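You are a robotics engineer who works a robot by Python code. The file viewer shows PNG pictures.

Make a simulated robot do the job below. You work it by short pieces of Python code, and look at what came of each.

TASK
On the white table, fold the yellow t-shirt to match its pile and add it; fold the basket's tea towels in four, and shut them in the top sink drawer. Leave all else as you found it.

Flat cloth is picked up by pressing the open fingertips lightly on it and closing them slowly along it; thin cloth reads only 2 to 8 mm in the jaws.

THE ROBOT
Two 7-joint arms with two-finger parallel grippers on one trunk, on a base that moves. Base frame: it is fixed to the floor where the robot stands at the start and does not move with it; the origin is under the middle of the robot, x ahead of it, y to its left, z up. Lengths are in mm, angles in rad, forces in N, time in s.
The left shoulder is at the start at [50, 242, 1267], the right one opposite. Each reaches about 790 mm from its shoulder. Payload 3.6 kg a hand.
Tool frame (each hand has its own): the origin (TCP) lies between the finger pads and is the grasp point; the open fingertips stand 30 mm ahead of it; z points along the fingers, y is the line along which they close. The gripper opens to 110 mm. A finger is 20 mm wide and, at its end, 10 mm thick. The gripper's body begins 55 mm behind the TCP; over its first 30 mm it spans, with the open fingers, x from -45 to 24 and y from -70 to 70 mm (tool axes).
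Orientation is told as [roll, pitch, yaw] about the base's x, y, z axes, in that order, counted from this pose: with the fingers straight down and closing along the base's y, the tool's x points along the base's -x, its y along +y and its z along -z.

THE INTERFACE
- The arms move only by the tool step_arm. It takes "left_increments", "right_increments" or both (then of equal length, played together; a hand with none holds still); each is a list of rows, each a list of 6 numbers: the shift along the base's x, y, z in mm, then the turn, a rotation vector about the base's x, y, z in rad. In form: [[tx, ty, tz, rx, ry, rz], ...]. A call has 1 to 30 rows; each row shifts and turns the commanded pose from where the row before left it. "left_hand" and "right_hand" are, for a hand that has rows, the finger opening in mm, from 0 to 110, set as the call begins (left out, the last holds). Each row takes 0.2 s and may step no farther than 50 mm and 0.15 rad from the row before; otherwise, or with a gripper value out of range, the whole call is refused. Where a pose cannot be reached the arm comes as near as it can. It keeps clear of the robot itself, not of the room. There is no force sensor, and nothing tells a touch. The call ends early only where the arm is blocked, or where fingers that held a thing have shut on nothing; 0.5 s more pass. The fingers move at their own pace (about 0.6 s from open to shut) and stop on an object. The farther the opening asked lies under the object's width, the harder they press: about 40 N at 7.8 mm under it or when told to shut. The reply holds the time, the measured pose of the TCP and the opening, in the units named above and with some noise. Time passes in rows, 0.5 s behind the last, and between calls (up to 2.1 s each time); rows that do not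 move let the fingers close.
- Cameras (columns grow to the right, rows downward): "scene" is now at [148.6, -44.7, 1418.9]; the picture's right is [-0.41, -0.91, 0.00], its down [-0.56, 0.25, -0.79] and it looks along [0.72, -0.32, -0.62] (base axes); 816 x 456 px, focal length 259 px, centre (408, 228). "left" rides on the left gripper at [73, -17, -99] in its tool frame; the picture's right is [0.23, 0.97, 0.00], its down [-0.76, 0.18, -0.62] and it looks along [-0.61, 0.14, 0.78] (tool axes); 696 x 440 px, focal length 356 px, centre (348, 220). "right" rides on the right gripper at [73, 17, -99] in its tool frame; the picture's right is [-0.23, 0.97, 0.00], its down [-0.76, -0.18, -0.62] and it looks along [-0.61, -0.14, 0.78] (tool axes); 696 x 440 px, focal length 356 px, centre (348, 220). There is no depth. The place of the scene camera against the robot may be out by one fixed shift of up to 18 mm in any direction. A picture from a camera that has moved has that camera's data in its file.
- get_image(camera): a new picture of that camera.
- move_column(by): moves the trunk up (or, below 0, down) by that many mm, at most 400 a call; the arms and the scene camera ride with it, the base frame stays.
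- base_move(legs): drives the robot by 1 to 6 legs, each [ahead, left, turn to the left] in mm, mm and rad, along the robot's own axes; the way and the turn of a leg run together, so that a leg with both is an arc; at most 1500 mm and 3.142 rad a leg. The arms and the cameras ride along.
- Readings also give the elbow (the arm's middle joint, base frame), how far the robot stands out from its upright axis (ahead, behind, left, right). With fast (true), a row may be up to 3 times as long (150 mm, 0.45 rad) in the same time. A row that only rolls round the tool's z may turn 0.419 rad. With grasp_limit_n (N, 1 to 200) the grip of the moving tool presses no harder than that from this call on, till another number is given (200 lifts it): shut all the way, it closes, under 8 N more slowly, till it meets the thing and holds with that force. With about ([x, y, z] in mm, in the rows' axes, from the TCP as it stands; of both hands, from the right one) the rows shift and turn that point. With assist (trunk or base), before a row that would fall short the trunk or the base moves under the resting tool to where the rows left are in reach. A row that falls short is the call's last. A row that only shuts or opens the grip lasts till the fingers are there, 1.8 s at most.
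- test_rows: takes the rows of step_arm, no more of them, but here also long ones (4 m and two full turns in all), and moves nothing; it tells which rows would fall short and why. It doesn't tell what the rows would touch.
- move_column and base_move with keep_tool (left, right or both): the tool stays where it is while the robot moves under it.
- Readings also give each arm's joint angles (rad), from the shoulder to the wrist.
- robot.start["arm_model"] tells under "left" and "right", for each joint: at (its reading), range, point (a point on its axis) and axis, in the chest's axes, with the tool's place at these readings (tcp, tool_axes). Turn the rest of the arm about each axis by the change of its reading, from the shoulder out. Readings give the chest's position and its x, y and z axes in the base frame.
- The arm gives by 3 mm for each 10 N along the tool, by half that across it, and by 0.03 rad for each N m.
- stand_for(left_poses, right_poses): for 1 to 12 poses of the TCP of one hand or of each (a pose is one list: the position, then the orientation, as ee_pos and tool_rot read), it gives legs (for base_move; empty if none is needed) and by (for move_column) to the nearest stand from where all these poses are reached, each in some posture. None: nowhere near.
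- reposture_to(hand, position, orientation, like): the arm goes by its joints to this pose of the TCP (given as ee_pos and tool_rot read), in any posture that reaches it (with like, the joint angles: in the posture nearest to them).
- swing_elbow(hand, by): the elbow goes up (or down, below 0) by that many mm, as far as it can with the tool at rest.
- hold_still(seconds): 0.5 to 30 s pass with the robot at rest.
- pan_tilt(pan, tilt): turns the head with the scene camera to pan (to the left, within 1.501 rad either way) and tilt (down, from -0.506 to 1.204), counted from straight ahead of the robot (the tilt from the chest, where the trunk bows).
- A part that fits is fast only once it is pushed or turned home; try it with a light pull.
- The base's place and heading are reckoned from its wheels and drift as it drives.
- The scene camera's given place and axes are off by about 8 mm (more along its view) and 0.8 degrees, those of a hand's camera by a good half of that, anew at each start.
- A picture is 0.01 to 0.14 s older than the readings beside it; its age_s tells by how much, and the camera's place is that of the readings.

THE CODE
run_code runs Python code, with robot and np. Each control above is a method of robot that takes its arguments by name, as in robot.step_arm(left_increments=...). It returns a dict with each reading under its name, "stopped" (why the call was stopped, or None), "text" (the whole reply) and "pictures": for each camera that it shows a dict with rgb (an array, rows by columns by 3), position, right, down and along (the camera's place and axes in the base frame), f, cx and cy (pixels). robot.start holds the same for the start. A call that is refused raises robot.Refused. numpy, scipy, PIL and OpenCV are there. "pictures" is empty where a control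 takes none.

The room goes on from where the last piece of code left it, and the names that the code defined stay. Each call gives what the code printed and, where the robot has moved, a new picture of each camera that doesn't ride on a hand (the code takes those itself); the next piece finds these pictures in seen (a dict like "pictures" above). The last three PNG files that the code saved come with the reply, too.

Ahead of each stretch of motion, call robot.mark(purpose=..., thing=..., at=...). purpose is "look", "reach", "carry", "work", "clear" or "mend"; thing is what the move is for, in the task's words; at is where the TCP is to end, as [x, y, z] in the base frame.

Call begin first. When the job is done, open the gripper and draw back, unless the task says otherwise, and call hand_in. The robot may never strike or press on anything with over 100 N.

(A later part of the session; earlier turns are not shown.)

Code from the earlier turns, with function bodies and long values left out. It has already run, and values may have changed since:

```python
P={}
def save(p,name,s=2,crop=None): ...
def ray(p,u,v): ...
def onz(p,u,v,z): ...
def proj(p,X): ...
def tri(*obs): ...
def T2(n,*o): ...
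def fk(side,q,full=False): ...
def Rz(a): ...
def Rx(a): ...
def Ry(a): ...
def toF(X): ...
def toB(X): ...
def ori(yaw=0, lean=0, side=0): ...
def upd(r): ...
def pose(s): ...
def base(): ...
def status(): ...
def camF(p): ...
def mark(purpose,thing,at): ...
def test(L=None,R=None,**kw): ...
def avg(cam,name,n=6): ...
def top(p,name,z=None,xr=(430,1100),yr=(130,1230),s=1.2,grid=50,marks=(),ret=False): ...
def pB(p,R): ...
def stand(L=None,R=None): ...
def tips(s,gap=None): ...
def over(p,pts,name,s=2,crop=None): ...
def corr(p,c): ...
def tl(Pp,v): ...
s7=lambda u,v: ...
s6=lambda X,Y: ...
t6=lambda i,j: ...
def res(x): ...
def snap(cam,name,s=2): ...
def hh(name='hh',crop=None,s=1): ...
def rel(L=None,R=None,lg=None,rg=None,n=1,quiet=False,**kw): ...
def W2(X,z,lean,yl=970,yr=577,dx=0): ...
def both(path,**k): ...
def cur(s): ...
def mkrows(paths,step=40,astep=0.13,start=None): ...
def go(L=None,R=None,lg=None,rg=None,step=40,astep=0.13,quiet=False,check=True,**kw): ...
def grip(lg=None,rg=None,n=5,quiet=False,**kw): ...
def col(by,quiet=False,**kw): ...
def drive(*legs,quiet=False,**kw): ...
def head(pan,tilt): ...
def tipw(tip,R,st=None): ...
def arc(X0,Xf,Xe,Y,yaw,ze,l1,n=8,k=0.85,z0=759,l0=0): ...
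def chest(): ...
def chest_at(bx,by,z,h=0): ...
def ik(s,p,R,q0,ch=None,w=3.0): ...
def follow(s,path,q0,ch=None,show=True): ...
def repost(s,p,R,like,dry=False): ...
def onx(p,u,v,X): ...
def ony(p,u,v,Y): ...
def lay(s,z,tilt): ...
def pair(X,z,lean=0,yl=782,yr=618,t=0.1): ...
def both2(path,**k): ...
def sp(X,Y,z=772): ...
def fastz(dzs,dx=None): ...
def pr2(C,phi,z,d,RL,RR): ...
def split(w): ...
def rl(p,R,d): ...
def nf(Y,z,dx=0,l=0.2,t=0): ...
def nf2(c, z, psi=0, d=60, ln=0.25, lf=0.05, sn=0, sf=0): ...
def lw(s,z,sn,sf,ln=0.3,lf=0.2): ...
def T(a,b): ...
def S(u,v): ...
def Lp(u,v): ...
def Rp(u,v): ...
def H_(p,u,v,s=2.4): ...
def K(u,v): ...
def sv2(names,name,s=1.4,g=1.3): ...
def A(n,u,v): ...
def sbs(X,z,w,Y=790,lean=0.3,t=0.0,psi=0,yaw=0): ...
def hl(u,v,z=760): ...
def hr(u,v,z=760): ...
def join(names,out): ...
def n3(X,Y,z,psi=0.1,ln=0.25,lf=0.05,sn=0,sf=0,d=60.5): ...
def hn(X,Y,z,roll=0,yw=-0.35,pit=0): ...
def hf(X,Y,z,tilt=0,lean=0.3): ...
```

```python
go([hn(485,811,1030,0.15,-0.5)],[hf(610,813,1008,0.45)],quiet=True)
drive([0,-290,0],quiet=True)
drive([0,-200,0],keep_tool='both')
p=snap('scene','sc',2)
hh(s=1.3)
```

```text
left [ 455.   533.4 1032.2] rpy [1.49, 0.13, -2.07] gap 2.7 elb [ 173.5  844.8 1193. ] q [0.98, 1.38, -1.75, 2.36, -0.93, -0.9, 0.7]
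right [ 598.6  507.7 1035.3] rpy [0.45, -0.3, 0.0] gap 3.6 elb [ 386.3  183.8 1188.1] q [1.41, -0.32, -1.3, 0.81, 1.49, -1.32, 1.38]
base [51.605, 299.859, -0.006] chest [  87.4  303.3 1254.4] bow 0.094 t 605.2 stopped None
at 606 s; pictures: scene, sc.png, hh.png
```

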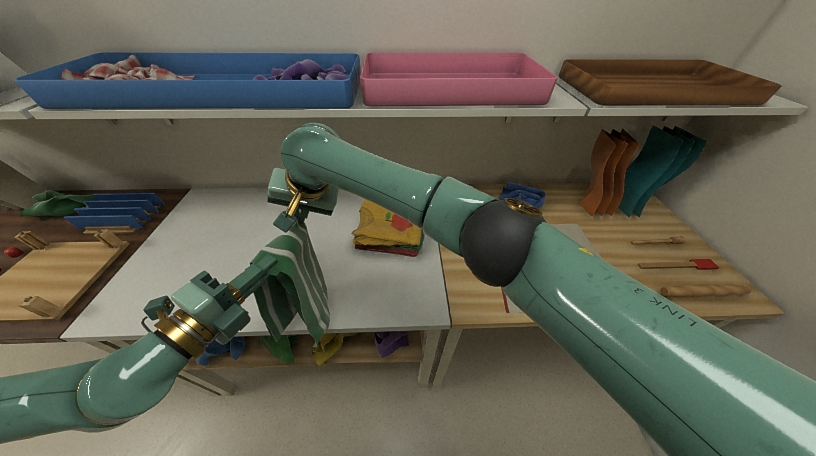

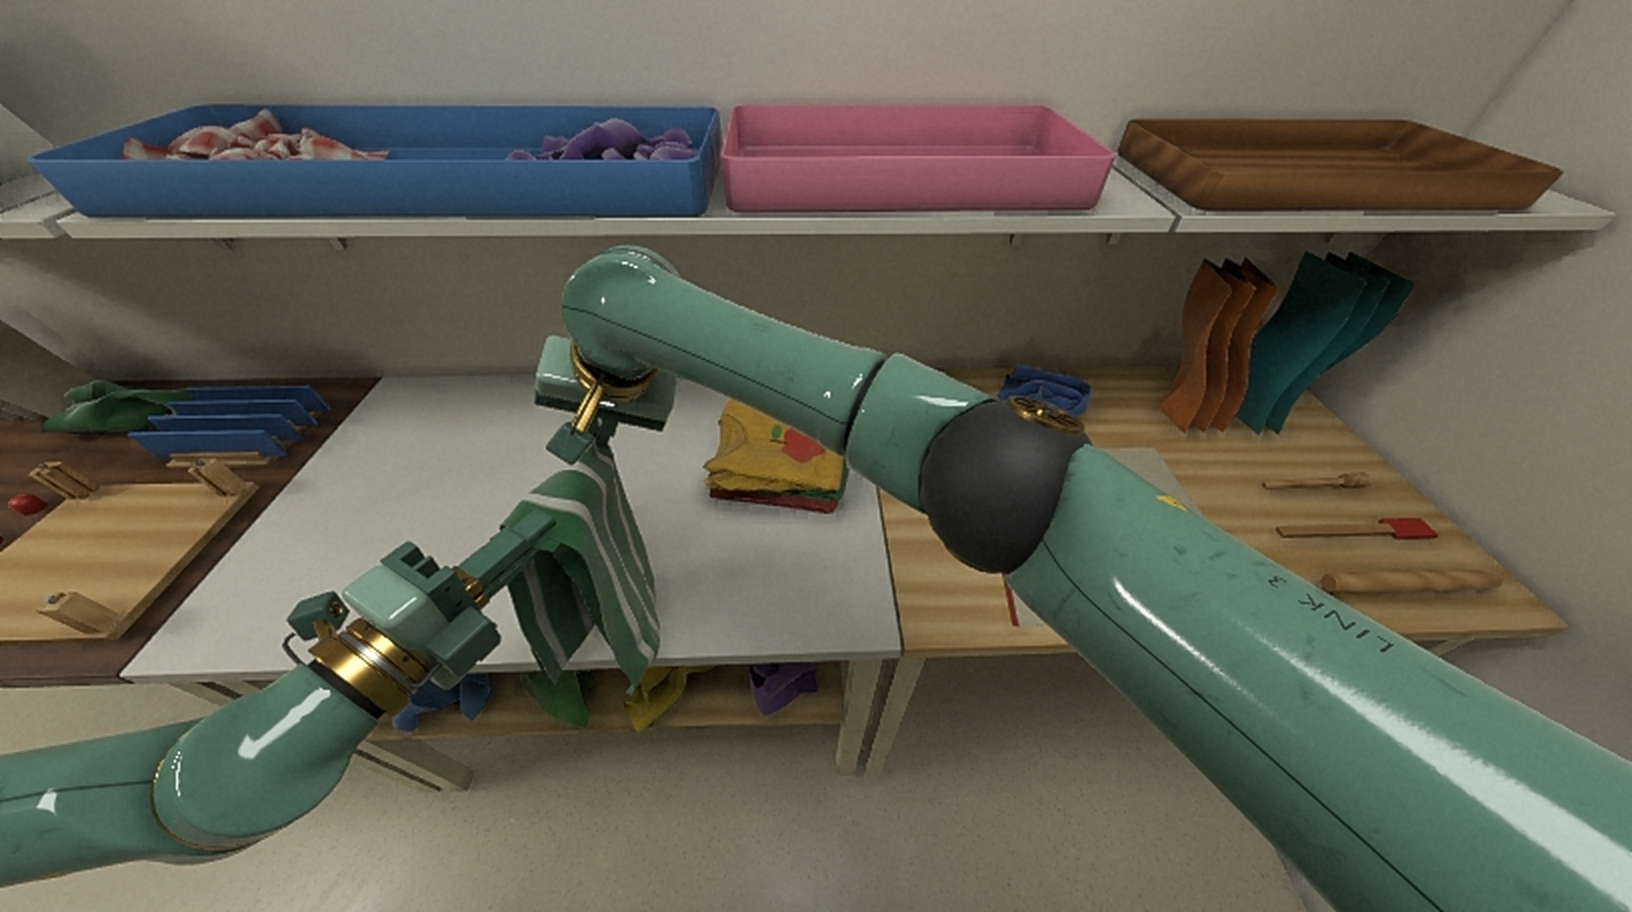

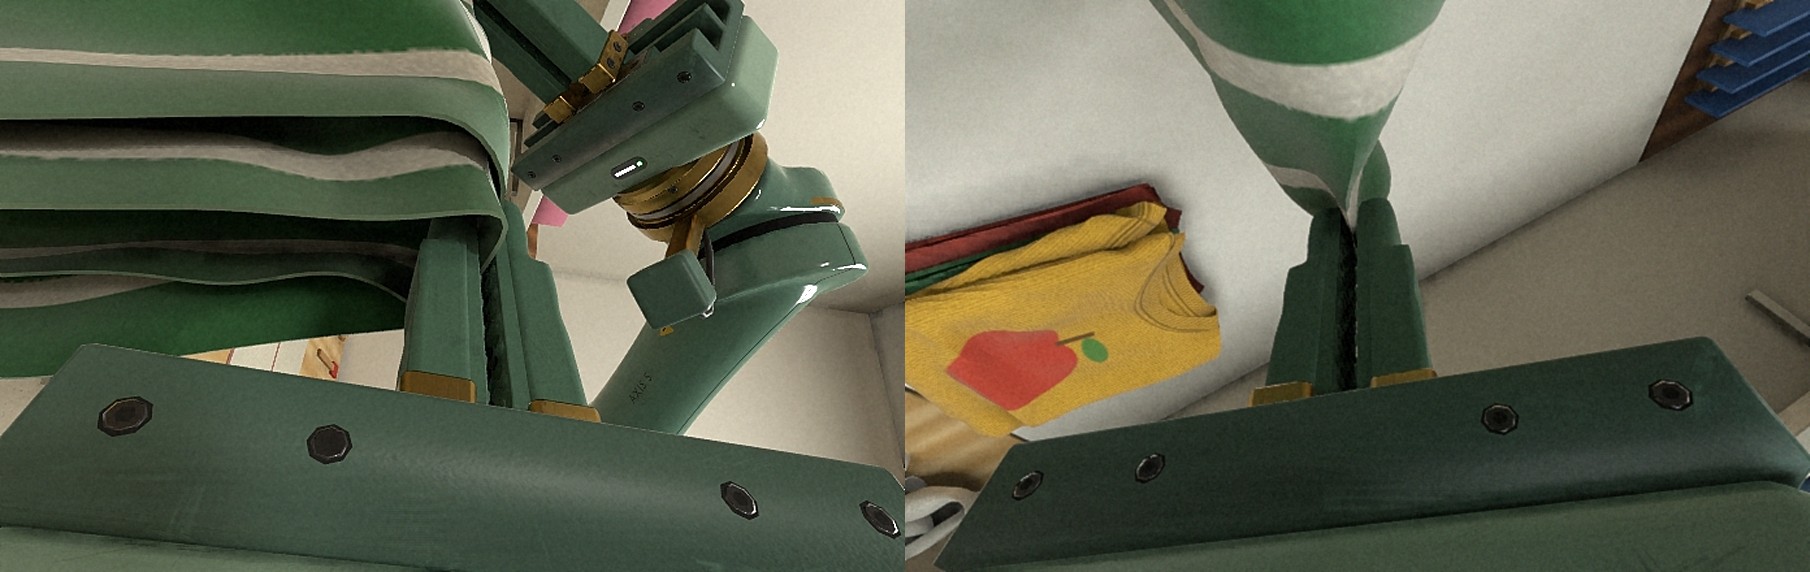

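```python
p=P['sc']
for z in(770,785,800): print(z,[onz(p,u/2,v/2,z).round() for u,v in[(630,692),(657,650),(655,580),(555,682),(595,625)]])
print('rim',[onz(p,u/2,v/2,758).round() for u,v in[(130,677),(480,664),(700,656),(898,650)]],'pile',[onz(p,u/2,v/2,760).round() for u,v in[(712,500),(833,512)]])
print(pose('left')[0]+pose('left')[1][:,2]*30,pose('right')[0]+pose('right')[1][:,2]*30)
Lp_=[hn(490,535,1012,0.2,-0.5),hn(488,480,985,0.45,-0.5),hn(484,400,920,0.9,-0.5),hn(480,310,835,1.35,-0.5),hn(478,265,795,1.57,-0.45),hn(478,240,772,1.57,-0.4)]
Rp_=[hf(615,535,990,0.5),hf(613,482,965,0.5),hf(609,406,902,0.55),hf(605,320,820,0.65),hf(603,279,785,0.7),hf(603,256,768,0.75)]
print(test(Lp_,Rp_))
```

```text
770 [array([430., 501., 770.]), array([479., 480., 770.]), array([577., 502., 770.]), array([442., 592., 770.]), array([513., 565., 770.])]
785 [array([424., 496., 785.]), array([473., 475., 785.]), array([568., 497., 785.]), array([436., 585., 785.]), array([505., 559., 785.])]
800 [array([419., 491., 800.]), array([466., 471., 800.]), array([559., 492., 800.]), array([431., 578., 800.]), array([498., 552., 800.])]
rim [array([ 458., 1109.,  758.]), array([469., 697., 758.]), array([476., 428., 758.]), array([481., 181., 758.])] pile [array([724., 444., 760.]), array([699., 255., 760.])]
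[ 481.4  519.3 1029.9] [ 606.7  520.7 1009.5]
every row is in reach
at 606 s; pictures: scene
```

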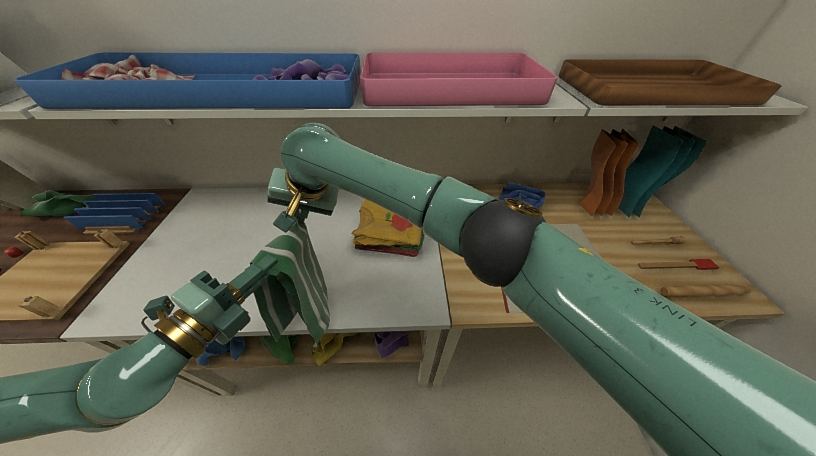

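```python
Lp_=[hn(505,535,1008,0.25,-0.5),hn(503,480,985,0.5,-0.5),hn(497,400,920,1.0,-0.5),hn(490,310,835,1.45,-0.5),hn(486,265,795,1.57,-0.45),hn(485,235,773,1.57,-0.4)]
Rp_=[hf(628,532,1002,0.55),hf(627,482,975,0.55),hf(621,406,908,0.55),hf(615,320,822,0.65),hf(611,279,786,0.7),hf(610,250,769,0.75)]
go(Lp_,Rp_,step=22)
p=avg('scene','sc',3)
top(p,'top',765,(380,840),(130,700),2.2)
hh(s=1.3)
```

```text
left [457.  233.9 787. ] rpy [-0.01, 1.18, 3.13] gap 2.7 elb [ 284.8  486.9 1001.2] q [0.74, -0.09, -1.92, 1.19, 0.09, -1.79, -0.58]
right [603.7 229.  790.5] rpy [0.75, -0.3, -0.0] gap 3.6 elb [ 318.1  -11.5 1034. ] q [0.82, 0.31, -1.03, 0.92, 1.82, -0.9, 0.18]
base [51.595, 299.959, -0.006] chest [  87.   302.7 1254.3] bow 0.094 t 610.5 stopped None
at 611 s; pictures: scene, top.png, hh.png
```

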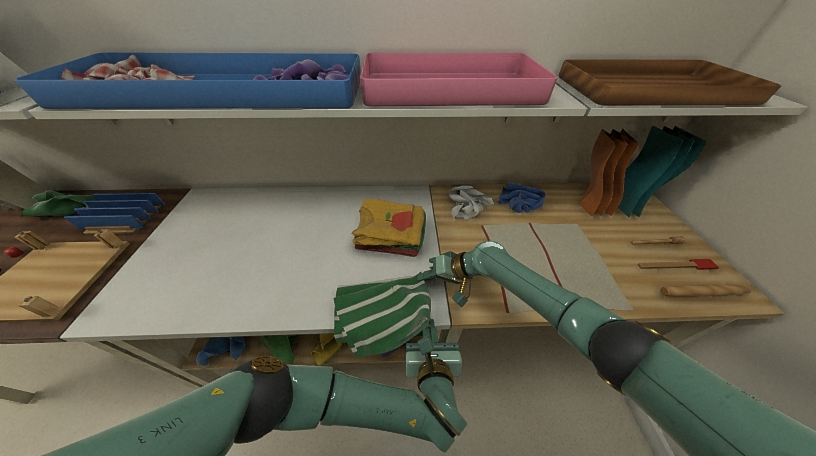

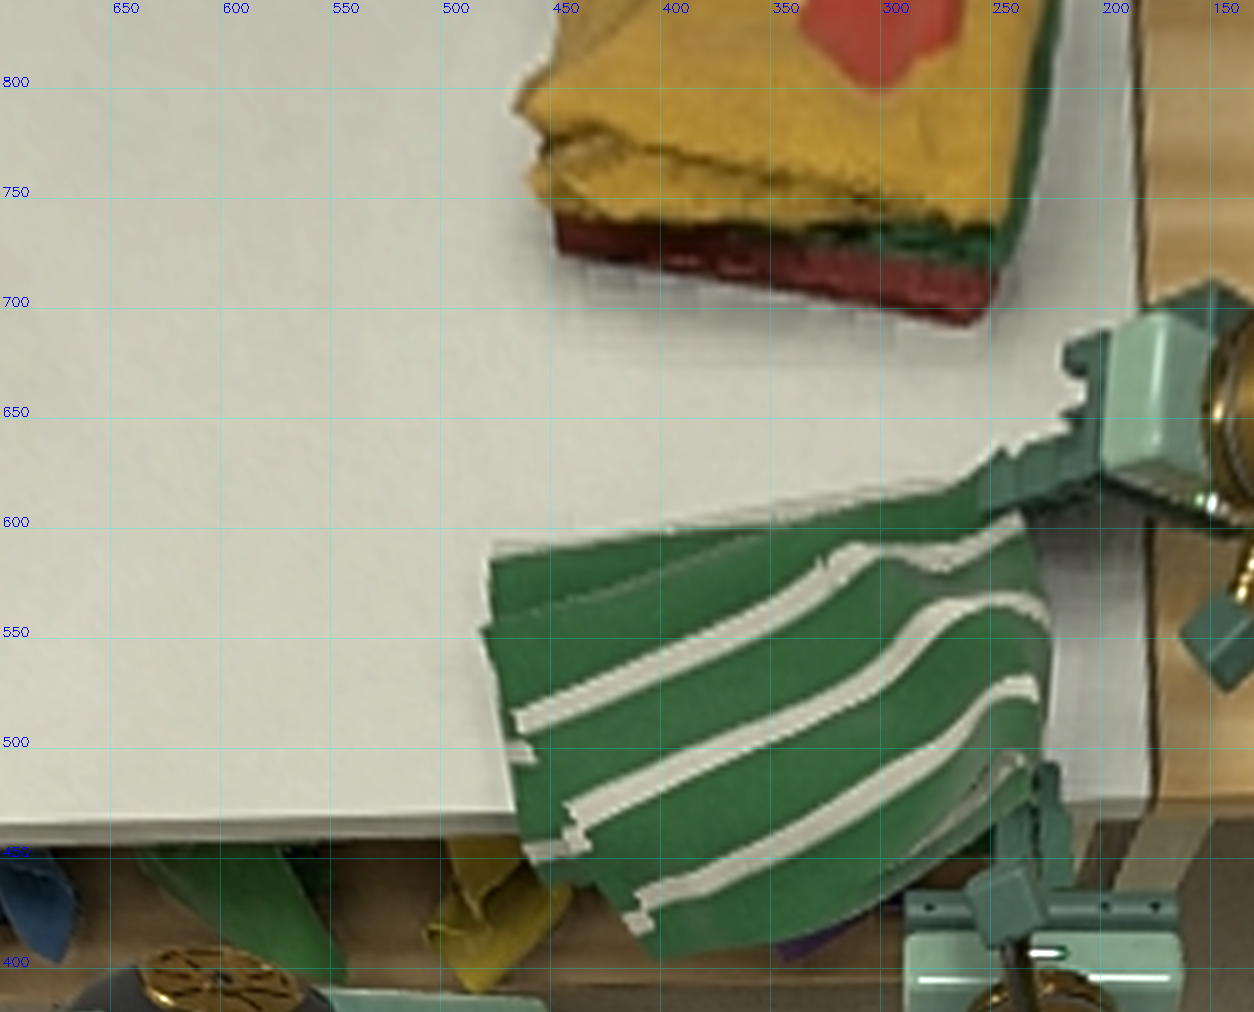

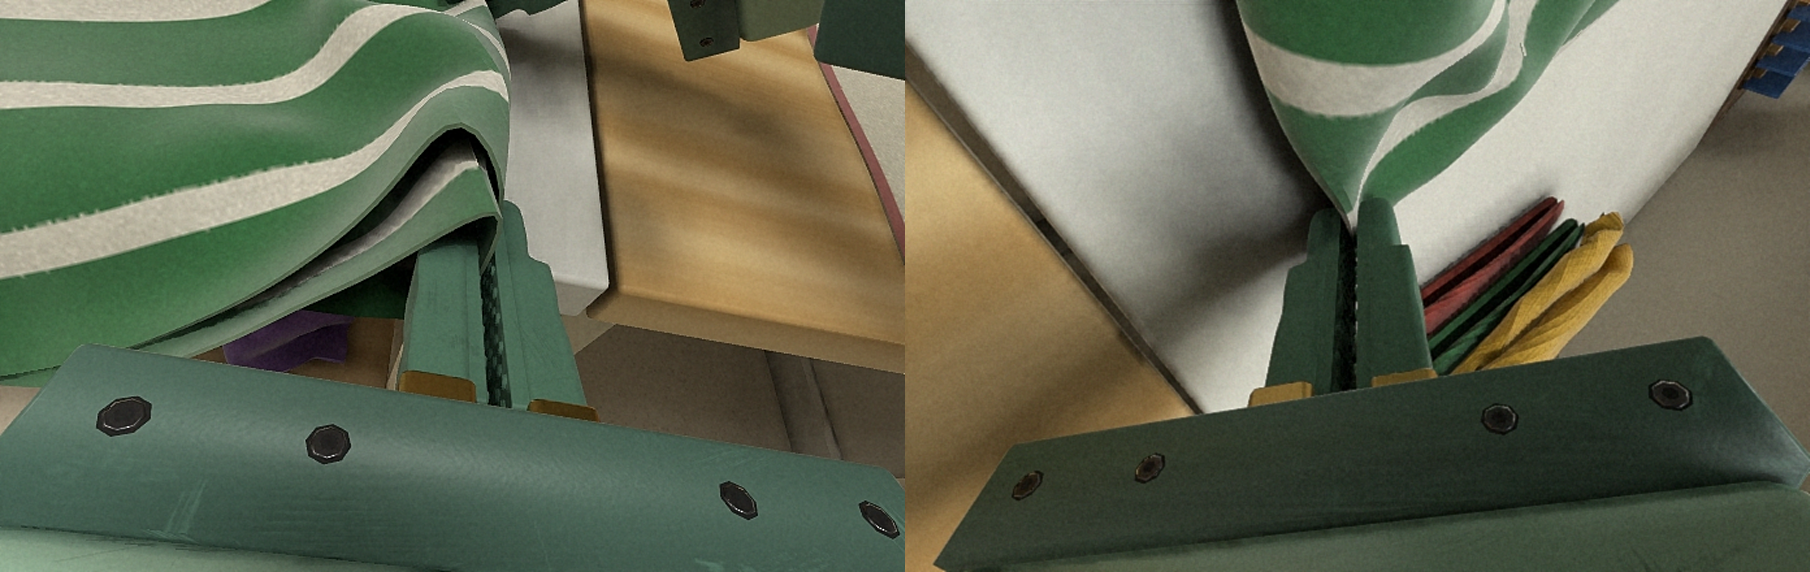

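```python
mark('mend','striped tea towel (laid askew)',[560,250,800])
yw=-0.35
Lp_=[hn(488,300,850,1.2,yw),hn(488,420,950,0.6,yw),hn(488,520,1025,0.1,yw)]
Rp_=[hf(613,295,850,0.6),hf(613,412,955,0.55),hf(613,518,1035,0.55)]
go(Lp_,Rp_,step=35,quiet=True)
drive([45,55,0])
p=snap('scene','sc',2)
hh(s=1.3)
```

```text
left [ 506.2  586.7 1025.6] rpy [1.53, 0.1, -1.92] gap 2.7 elb [ 243.9  889.6 1174.1] q [1.0, 1.27, -1.84, 2.36, -0.76, -1.19, 0.72]
right [ 652.3  556.8 1058.9] rpy [0.55, -0.3, -0.01] gap 3.6 elb [ 440.8  218.2 1188.9] q [1.42, -0.25, -1.25, 0.9, 1.52, -1.27, 1.34]
base [99.552, 357.395, -0.006] chest [ 133.9  359.6 1254.1] bow 0.095 t 616.4 stopped None
at 619 s; pictures: scene, sc.png, hh.png
```

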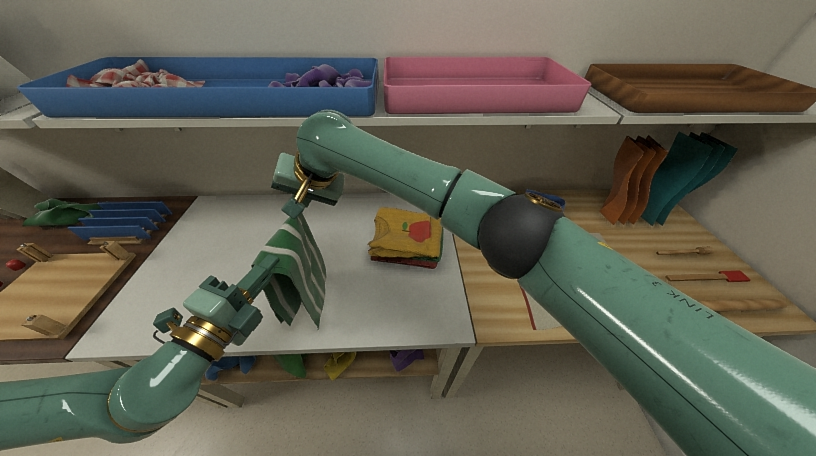

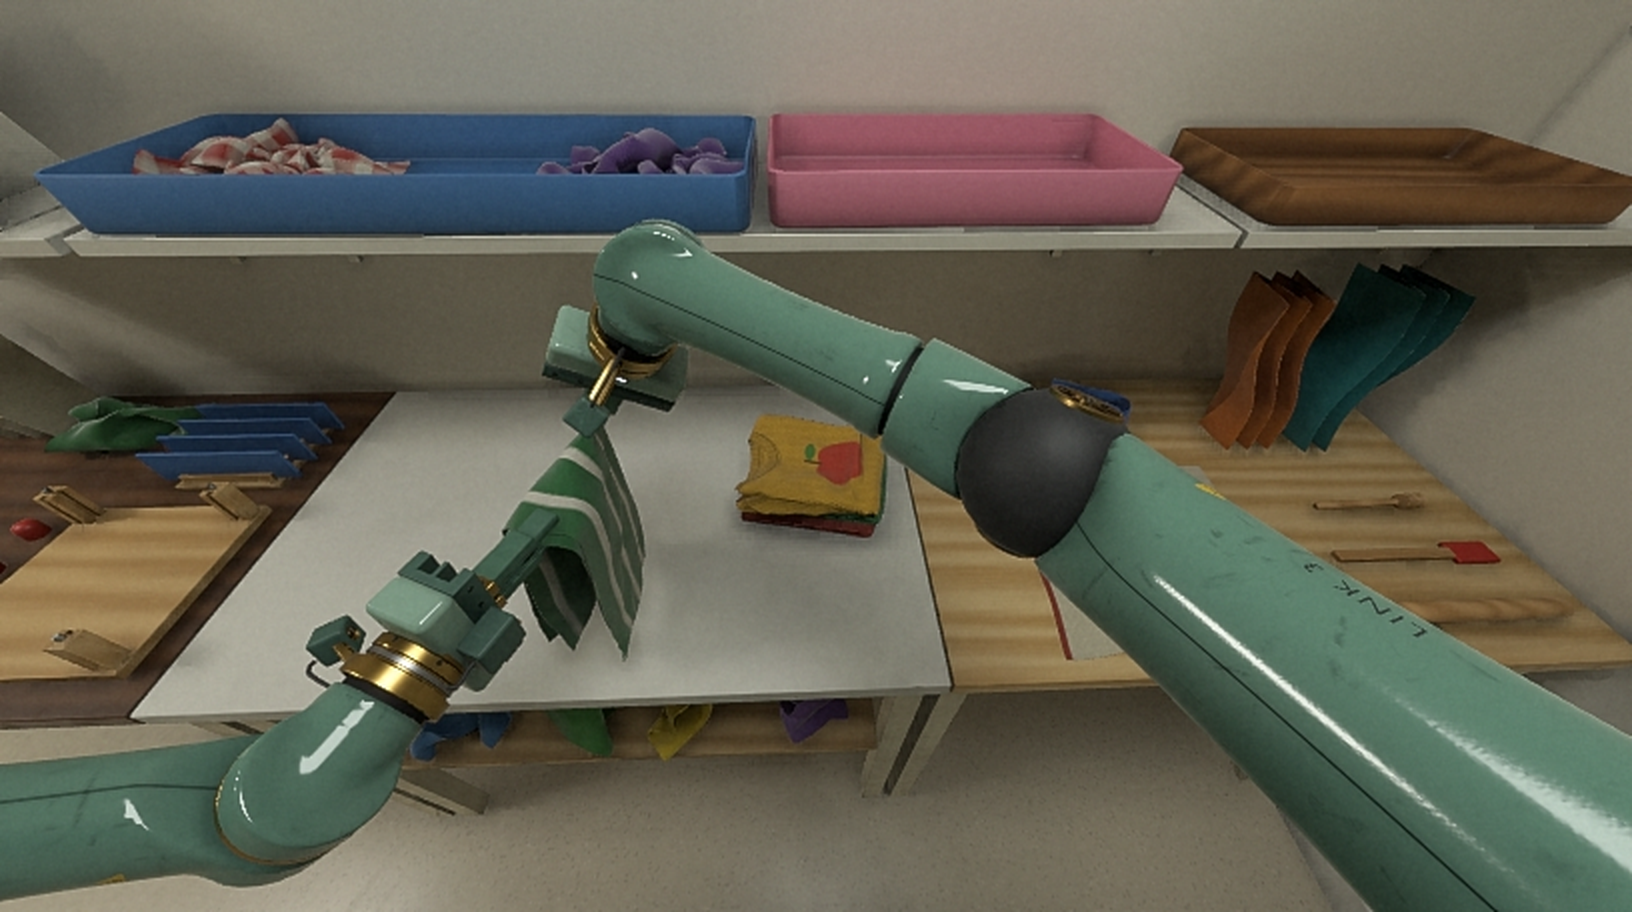

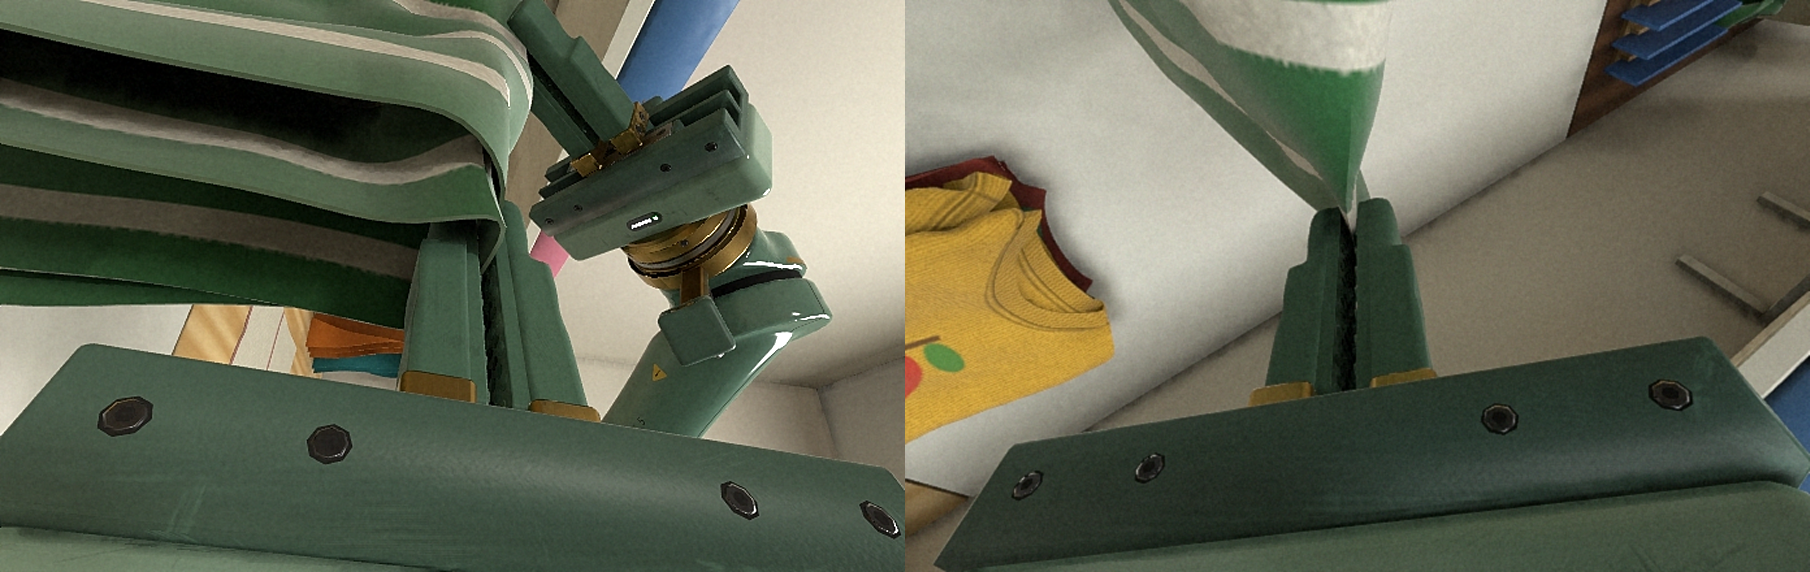

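```python
p=P['sc']
for z in(780,795): print(z,[onz(p,u/2,v/2,z).round() for u,v in[(625,659),(645,552),(573,650),(550,642)]])
Lp_=[hn(534,570,1000,0.2,yw),hn(533,520,975,0.55,yw),hn(531,435,915,1.05,yw),hn(529,335,835,1.55,yw),hn(528,285,800,1.8,yw),hn(528,255,784,1.85,yw)]
Rp_=[hf(658,565,1008,0.55),hf(657,512,983,0.55),hf(655,420,918,0.55),hf(653,316,832,0.6),hf(652,266,790,0.7),hf(652,238,769,0.75)]
go(Lp_,Rp_,step=22)
p=avg('scene','sc',3)
top(p,'top',765,(380,840),(130,700),2.2)
hh(s=1.3)
```

```text
780 [array([510., 568., 780.]), array([661., 576., 780.]), array([522., 633., 780.]), array([533., 664., 780.])]
795 [array([504., 563., 795.]), array([651., 571., 795.]), array([516., 626., 795.]), array([526., 657., 795.])]
Traceback (most recent call last):
  File "code159", line 5, in <module>
    go(Lp_,Rp_,step=22)
    ~~^^^^^^^^^^^^^^^^^
  File "code22", line 24, in go
    if 'every row is in reach' not in t: raise RuntimeError(t)
                                         ^^^^^^^^^^^^^^^^^^^^^
RuntimeError: left hand would fall short: row 6 (row 6: the arm would meet the robot's body; short by 11.0 mm and 0.017 rad; the last pose is in reach with the trunk moved by -50.0 mm; with assist the robot looks for a place from which the rows are in reach)
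at 620 s; pictures: scene
```

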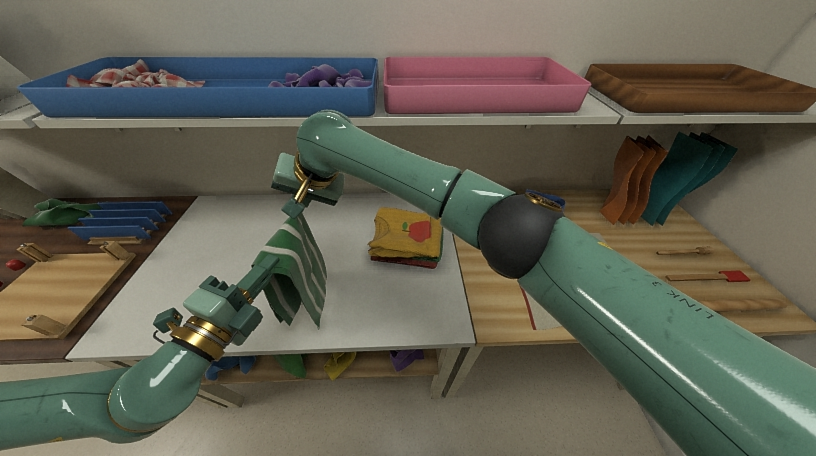

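```python
Lp_=[hn(534,576,1000,0.2,yw),hn(533,532,975,0.55,yw),hn(531,450,915,1.05,yw),hn(529,354,835,1.55,yw),hn(528,305,800,1.75,yw),hn(528,276,784,1.8,yw)]
Rp_=[hf(658,571,1008,0.55),hf(657,524,983,0.55),hf(655,435,918,0.55),hf(653,335,832,0.6),hf(652,286,790,0.7),hf(652,259,769,0.75)]
go(Lp_,Rp_,step=22)
p=avg('scene','sc',3)
top(p,'top',765,(380,840),(130,700),2.2)
hh(s=1.3)
```

```text
left [499.7 271.8 794.6] rpy [-0.59, 1.15, 2.59] gap 2.7 elb [ 320.7  509.8 1002.9] q [0.72, -0.2, -1.92, 1.06, 0.14, -1.89, -0.74]
right [644.5 237.3 791.3] rpy [0.75, -0.3, -0.0] gap 3.6 elb [ 353.8   12.5 1037.1] q [0.8, 0.41, -1.01, 0.97, 1.91, -0.94, 0.13]
base [99.375, 357.174, -0.006] chest [ 133.1  358.3 1253.9] bow 0.094 t 625.0 stopped None
at 625 s; pictures: scene, top.png, hh.png
```

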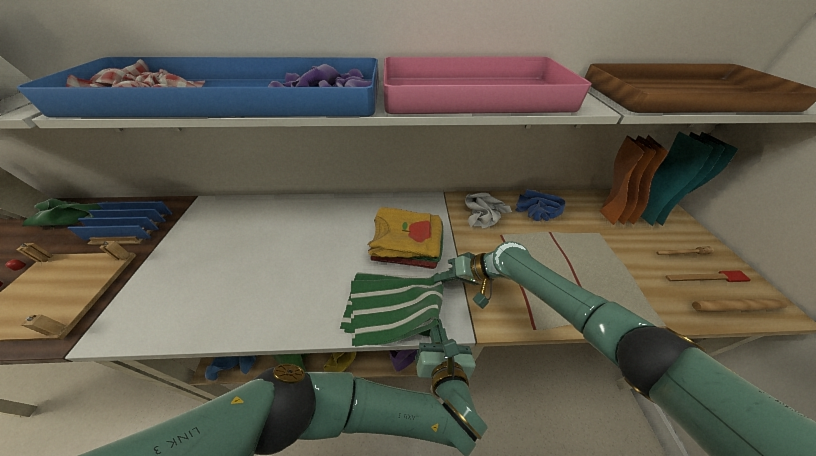

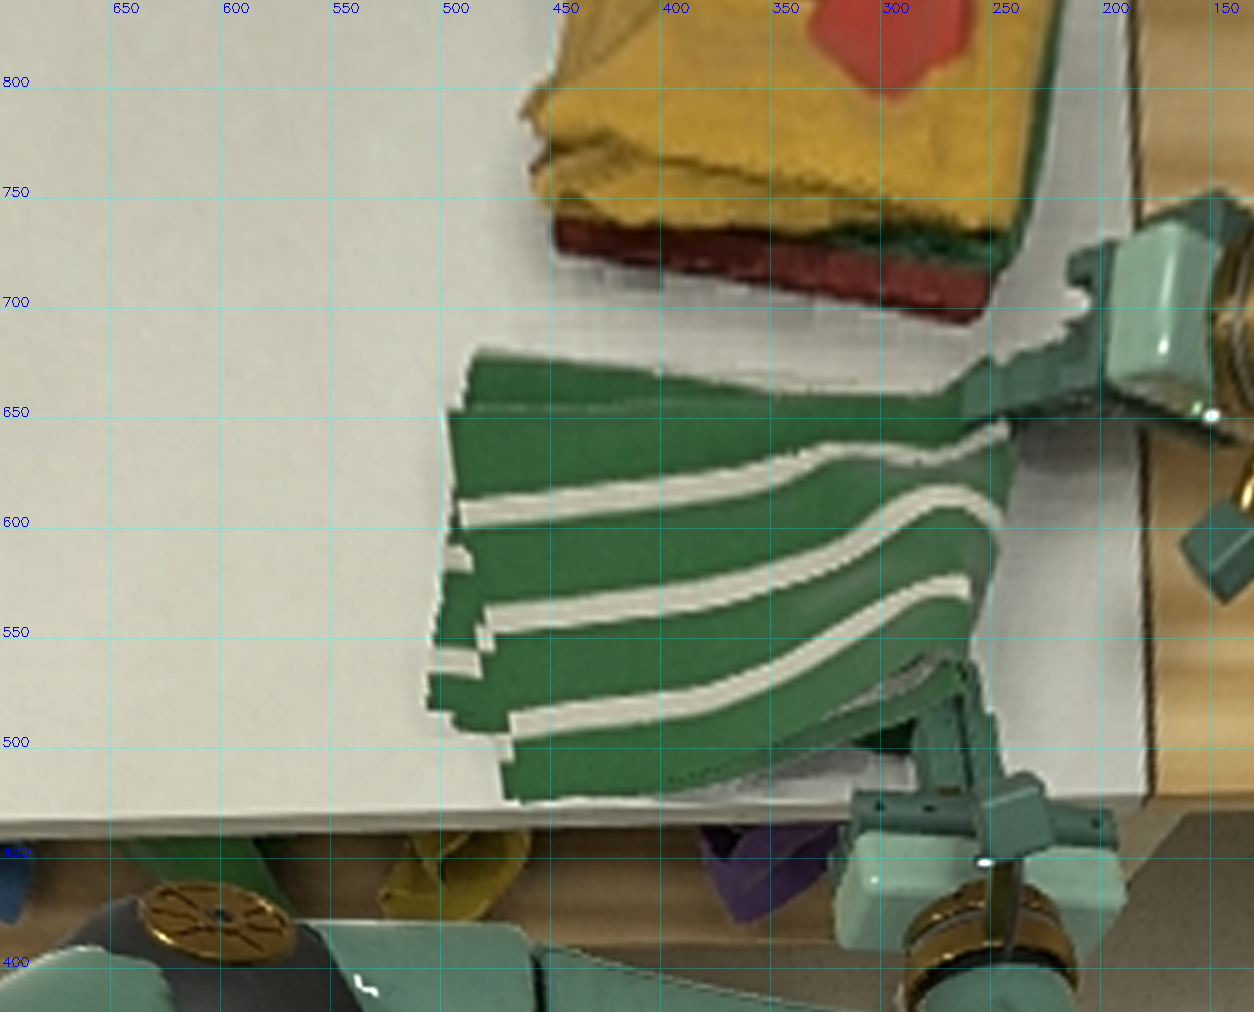

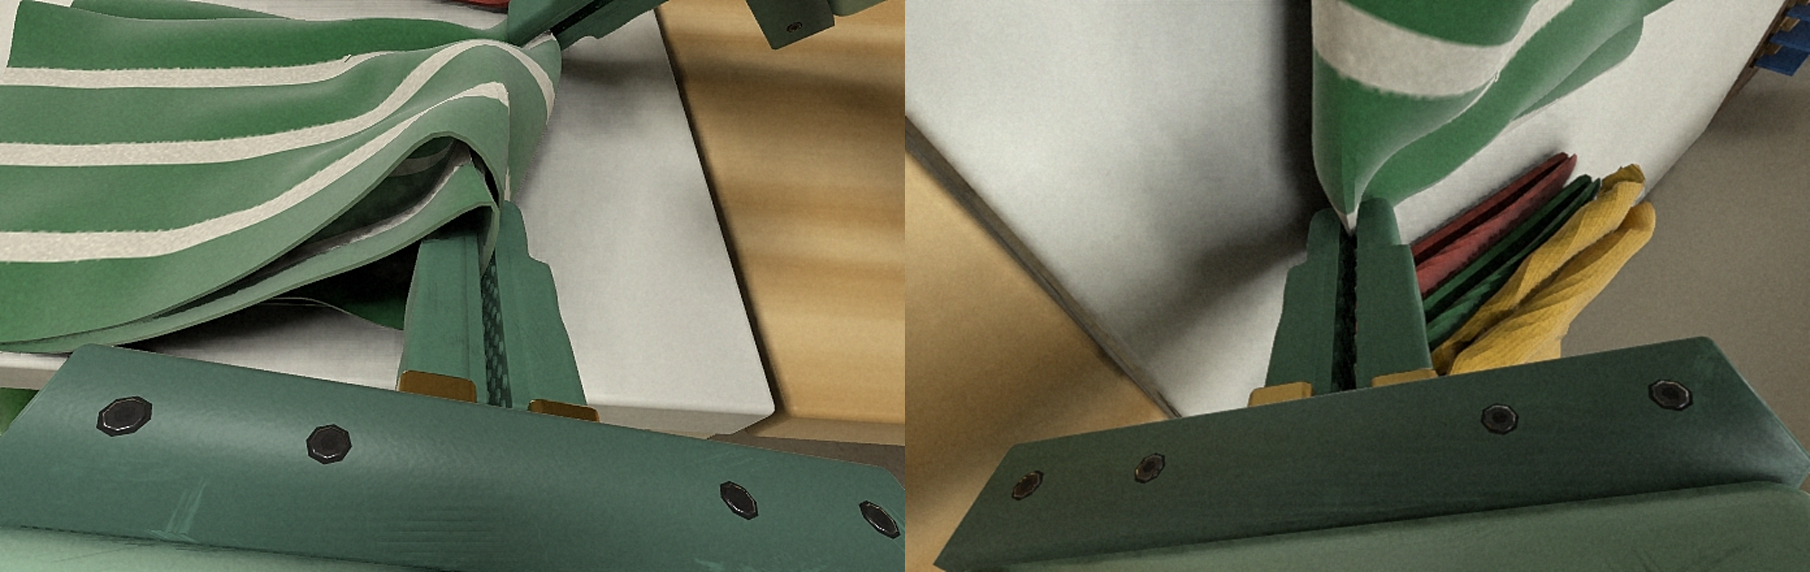

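```python
Lp_=[hn(530,350,860,0.9,yw),hn(532,470,960,0.3,yw),hn(534,576,1015,0.0,yw)]
Rp_=[hf(654,335,860,0.6),hf(656,462,968,0.55),hf(658,571,1023,0.55)]
go(Lp_,Rp_,step=35,quiet=True)
Lp_=[hn(534,576,998,0.0,yw),hn(533,532,975,0.15,yw),hn(531,450,915,0.4,yw),hn(529,354,835,0.65,yw),hn(528,305,798,0.78,yw),hn(528,276,781,0.82,yw)]
Rp_=[hf(658,571,1006,0.55),hf(657,524,983,0.55),hf(655,435,918,0.55),hf(653,335,832,0.6),hf(652,286,790,0.7),hf(652,259,769,0.75)]
go(Lp_,Rp_,step=22)
p=avg('scene','sc',3)
top(p,'top',765,(380,840),(130,700),2.2)
hh(s=1.3)
```

```text
left [500.1 280.9 789.4] rpy [1.22, 0.76, -2.06] gap 2.7 elb [319.8 573.  988. ] q [0.68, 0.0, -1.89, 1.22, -0.34, -1.54, 0.09]
right [645.7 237.4 792.1] rpy [0.75, -0.3, 0.0] gap 3.6 elb [ 356.6   12.8 1039.9] q [0.82, 0.42, -1.04, 0.96, 1.93, -0.93, 0.12]
base [99.375, 357.174, -0.006] chest [ 133.3  358.2 1253.8] bow 0.094 t 634.6 stopped None
at 635 s; pictures: scene, top.png, hh.png
```

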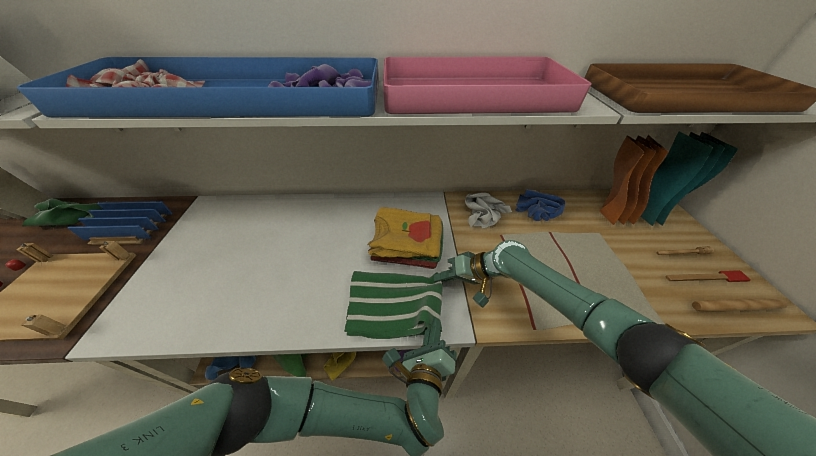

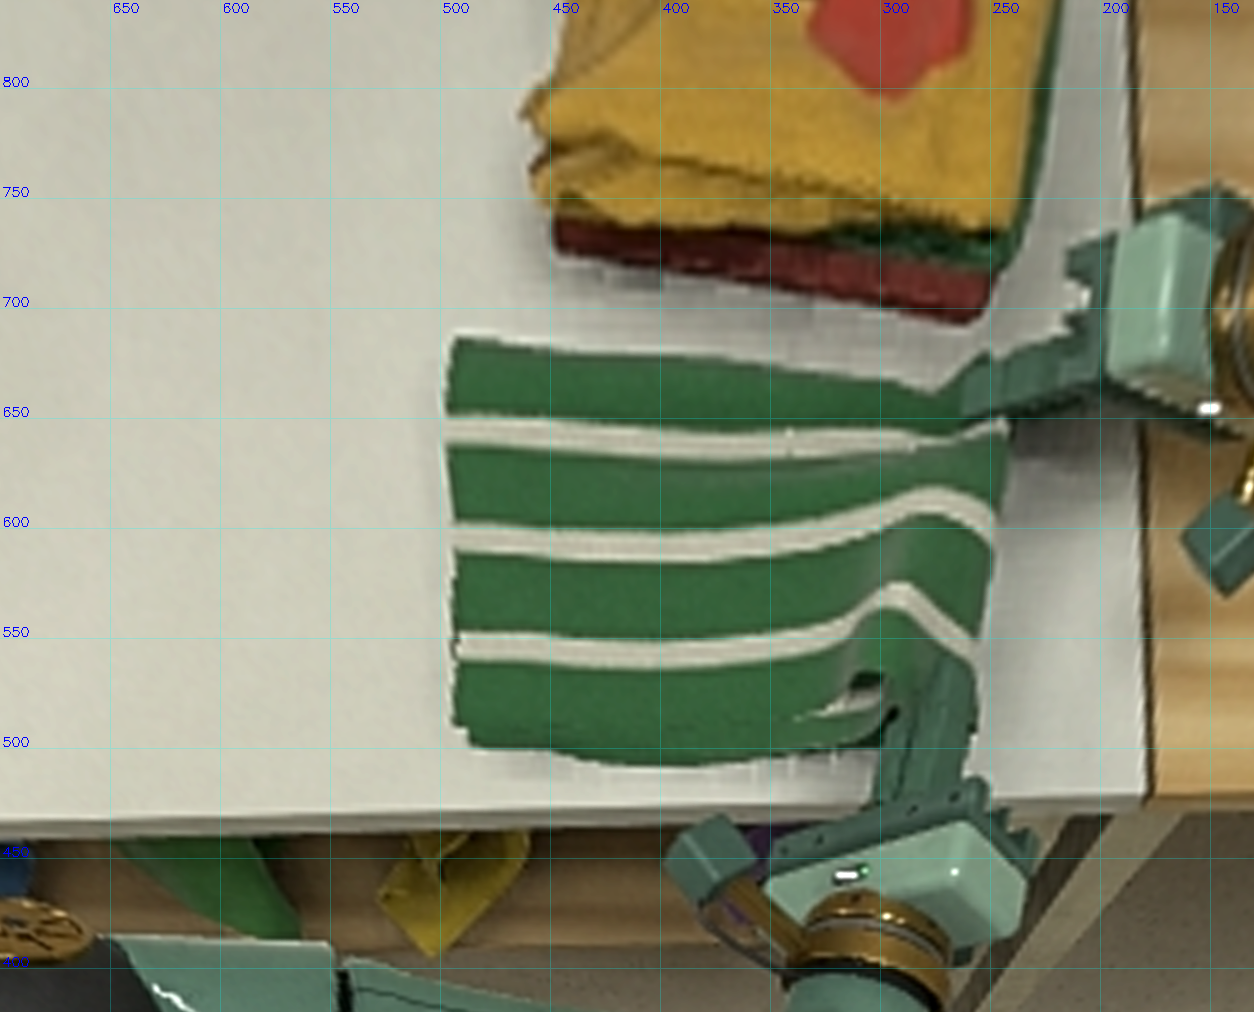

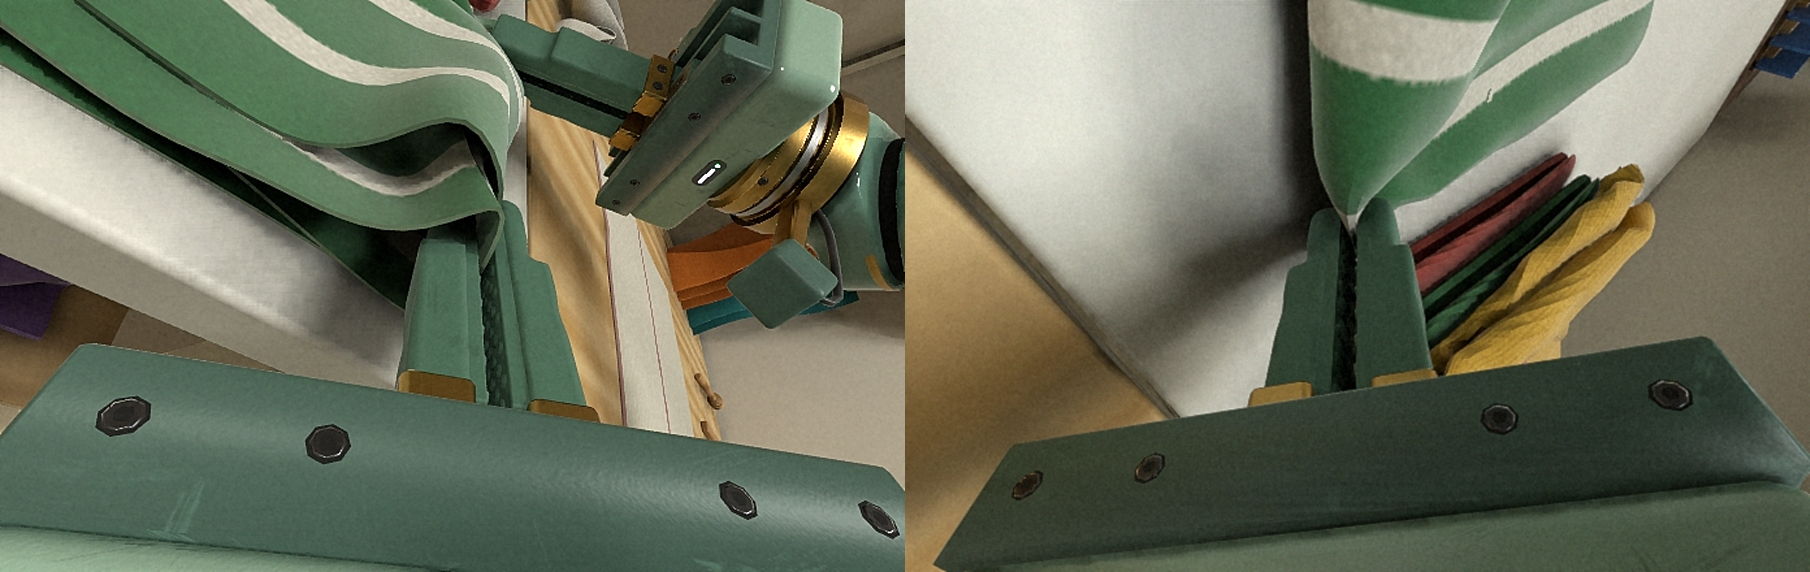

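```python
mark('clear','striped tea towel',[440,300,830])
grip(14,None,n=2,quiet=True,grasp_limit_n=200)
Lc=cur('left')
go(L=[(Lc[0]-Lc[1][:,2]*55,Lc[1],14)],quiet=True)
grip(None,26,n=2,quiet=True)
Lc=cur('left');Rc_=cur('right')
go(L=[(Lc[0]+[-5,25,25],Lc[1],18),tipw([475,480,880],ori(-1.2,0.9,-0.2)),tipw([490,580,930],ori(-0.8,0.3,0.0))],R=[(Rc_[0]-Rc_[1][:,2]*35,Rc_[1],18),tipw([600,190,870],ori(0.3,0.3,0.4)),tipw([520,150,930],ori(0.8,0.3,0.0))],astep=0.145)
p=avg('scene','sc',3)
top(p,'top',765,(380,840),(130,700),2.2)
```

```text
left [481.6 578.  959.9] rpy [0.22, -0.21, -0.83] gap 13.8 elb [ 290.7  829.3 1088. ] q [0.7, 0.9, -0.91, 2.32, 1.47, -2.07, 1.02]
right [510.7 148.6 960.7] rpy [-0.22, -0.21, 0.82] gap 25.5 elb [ 339.6 -116.8 1162. ] q [1.2, 0.93, -1.44, 2.2, 1.45, -1.74, 1.02]
base [99.375, 357.174, -0.006] chest [ 133.   358.5 1254.5] bow 0.094 t 642.1 stopped None
at 642 s; pictures: scene, top.png
```

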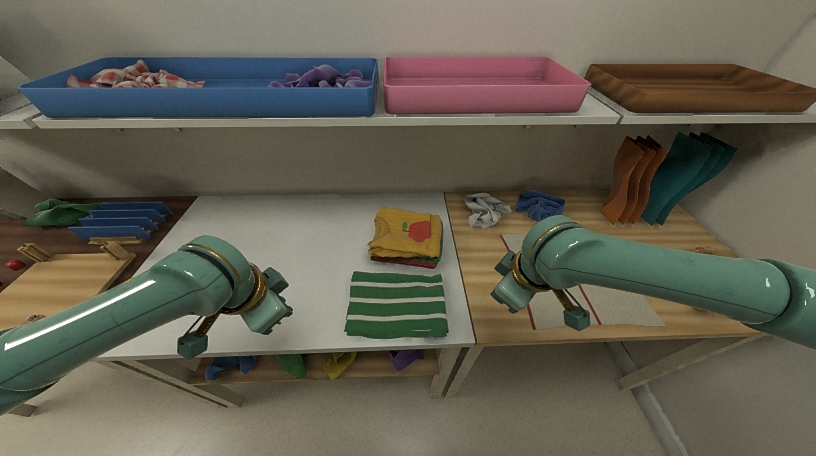

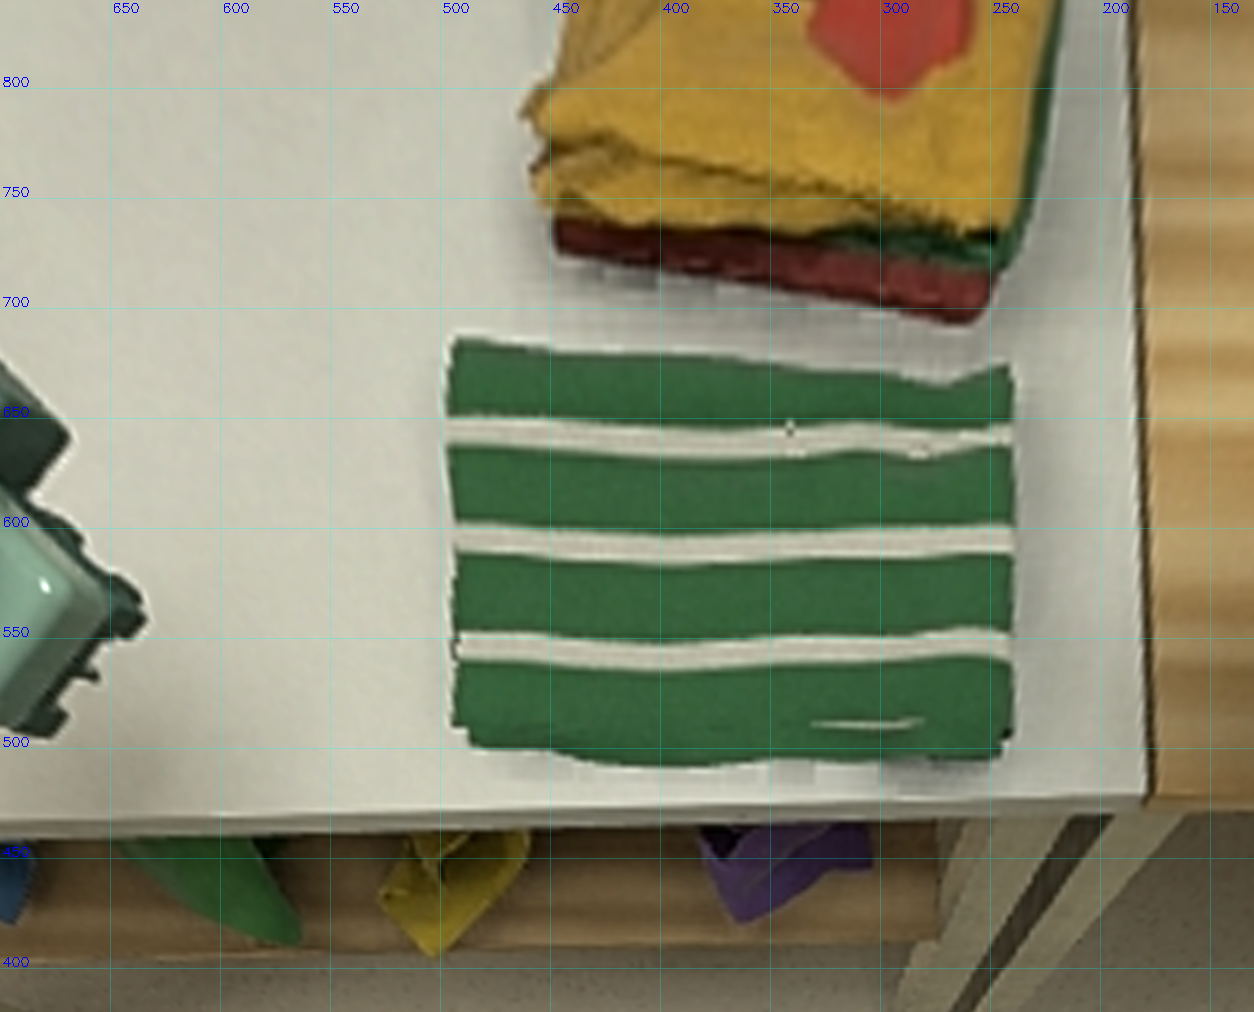

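```python
mark('reach','purple tea towel',[860,550,1310])
col(190,quiet=True)
drive([125,195,0],quiet=True)
L=[tipw([680,740,1260],ori(-1.1,0.35,0.0)),tipw([800,690,1290],ori(-1.5,0.4,0.05)),tipw([885,660,1290],ori(-np.pi/2,0.45,0.05))]
R=[tipw([700,380,1260],ori(1.1,0.35,0.0)),tipw([800,410,1290],ori(1.5,0.4,-0.05)),tipw([885,440,1290],ori(np.pi/2,0.45,-0.05))]
go(L,R,lg=80,rg=80,step=48)
avg('left','pl1',3);avg('right','pr1',3);avg('scene','ps',6)
sv2(['pl1','pr1'],'pp',g=1.6)
save(P['ps'],'ps',6,(320,110,500,200))
```

```text
left [ 871.2  657.5 1317.9] rpy [0.44, 0.05, -1.55] gap 79.9 elb [ 566.   814.3 1409.1] q [1.42, 0.14, -1.03, 0.99, 1.43, -1.94, -0.25]
right [ 871.6  440.9 1318. ] rpy [-0.44, 0.05, 1.55] gap 79.6 elb [ 561.9  280.5 1430.1] q [1.51, 0.19, -1.22, 0.98, 1.55, -1.82, -0.27]
base [230.535, 560.285, -0.011] chest [ 234.2  556.2 1444.8] bow 0.014 t 649.8 stopped None
at 650 s; pictures: scene, pp.png, ps.png
```

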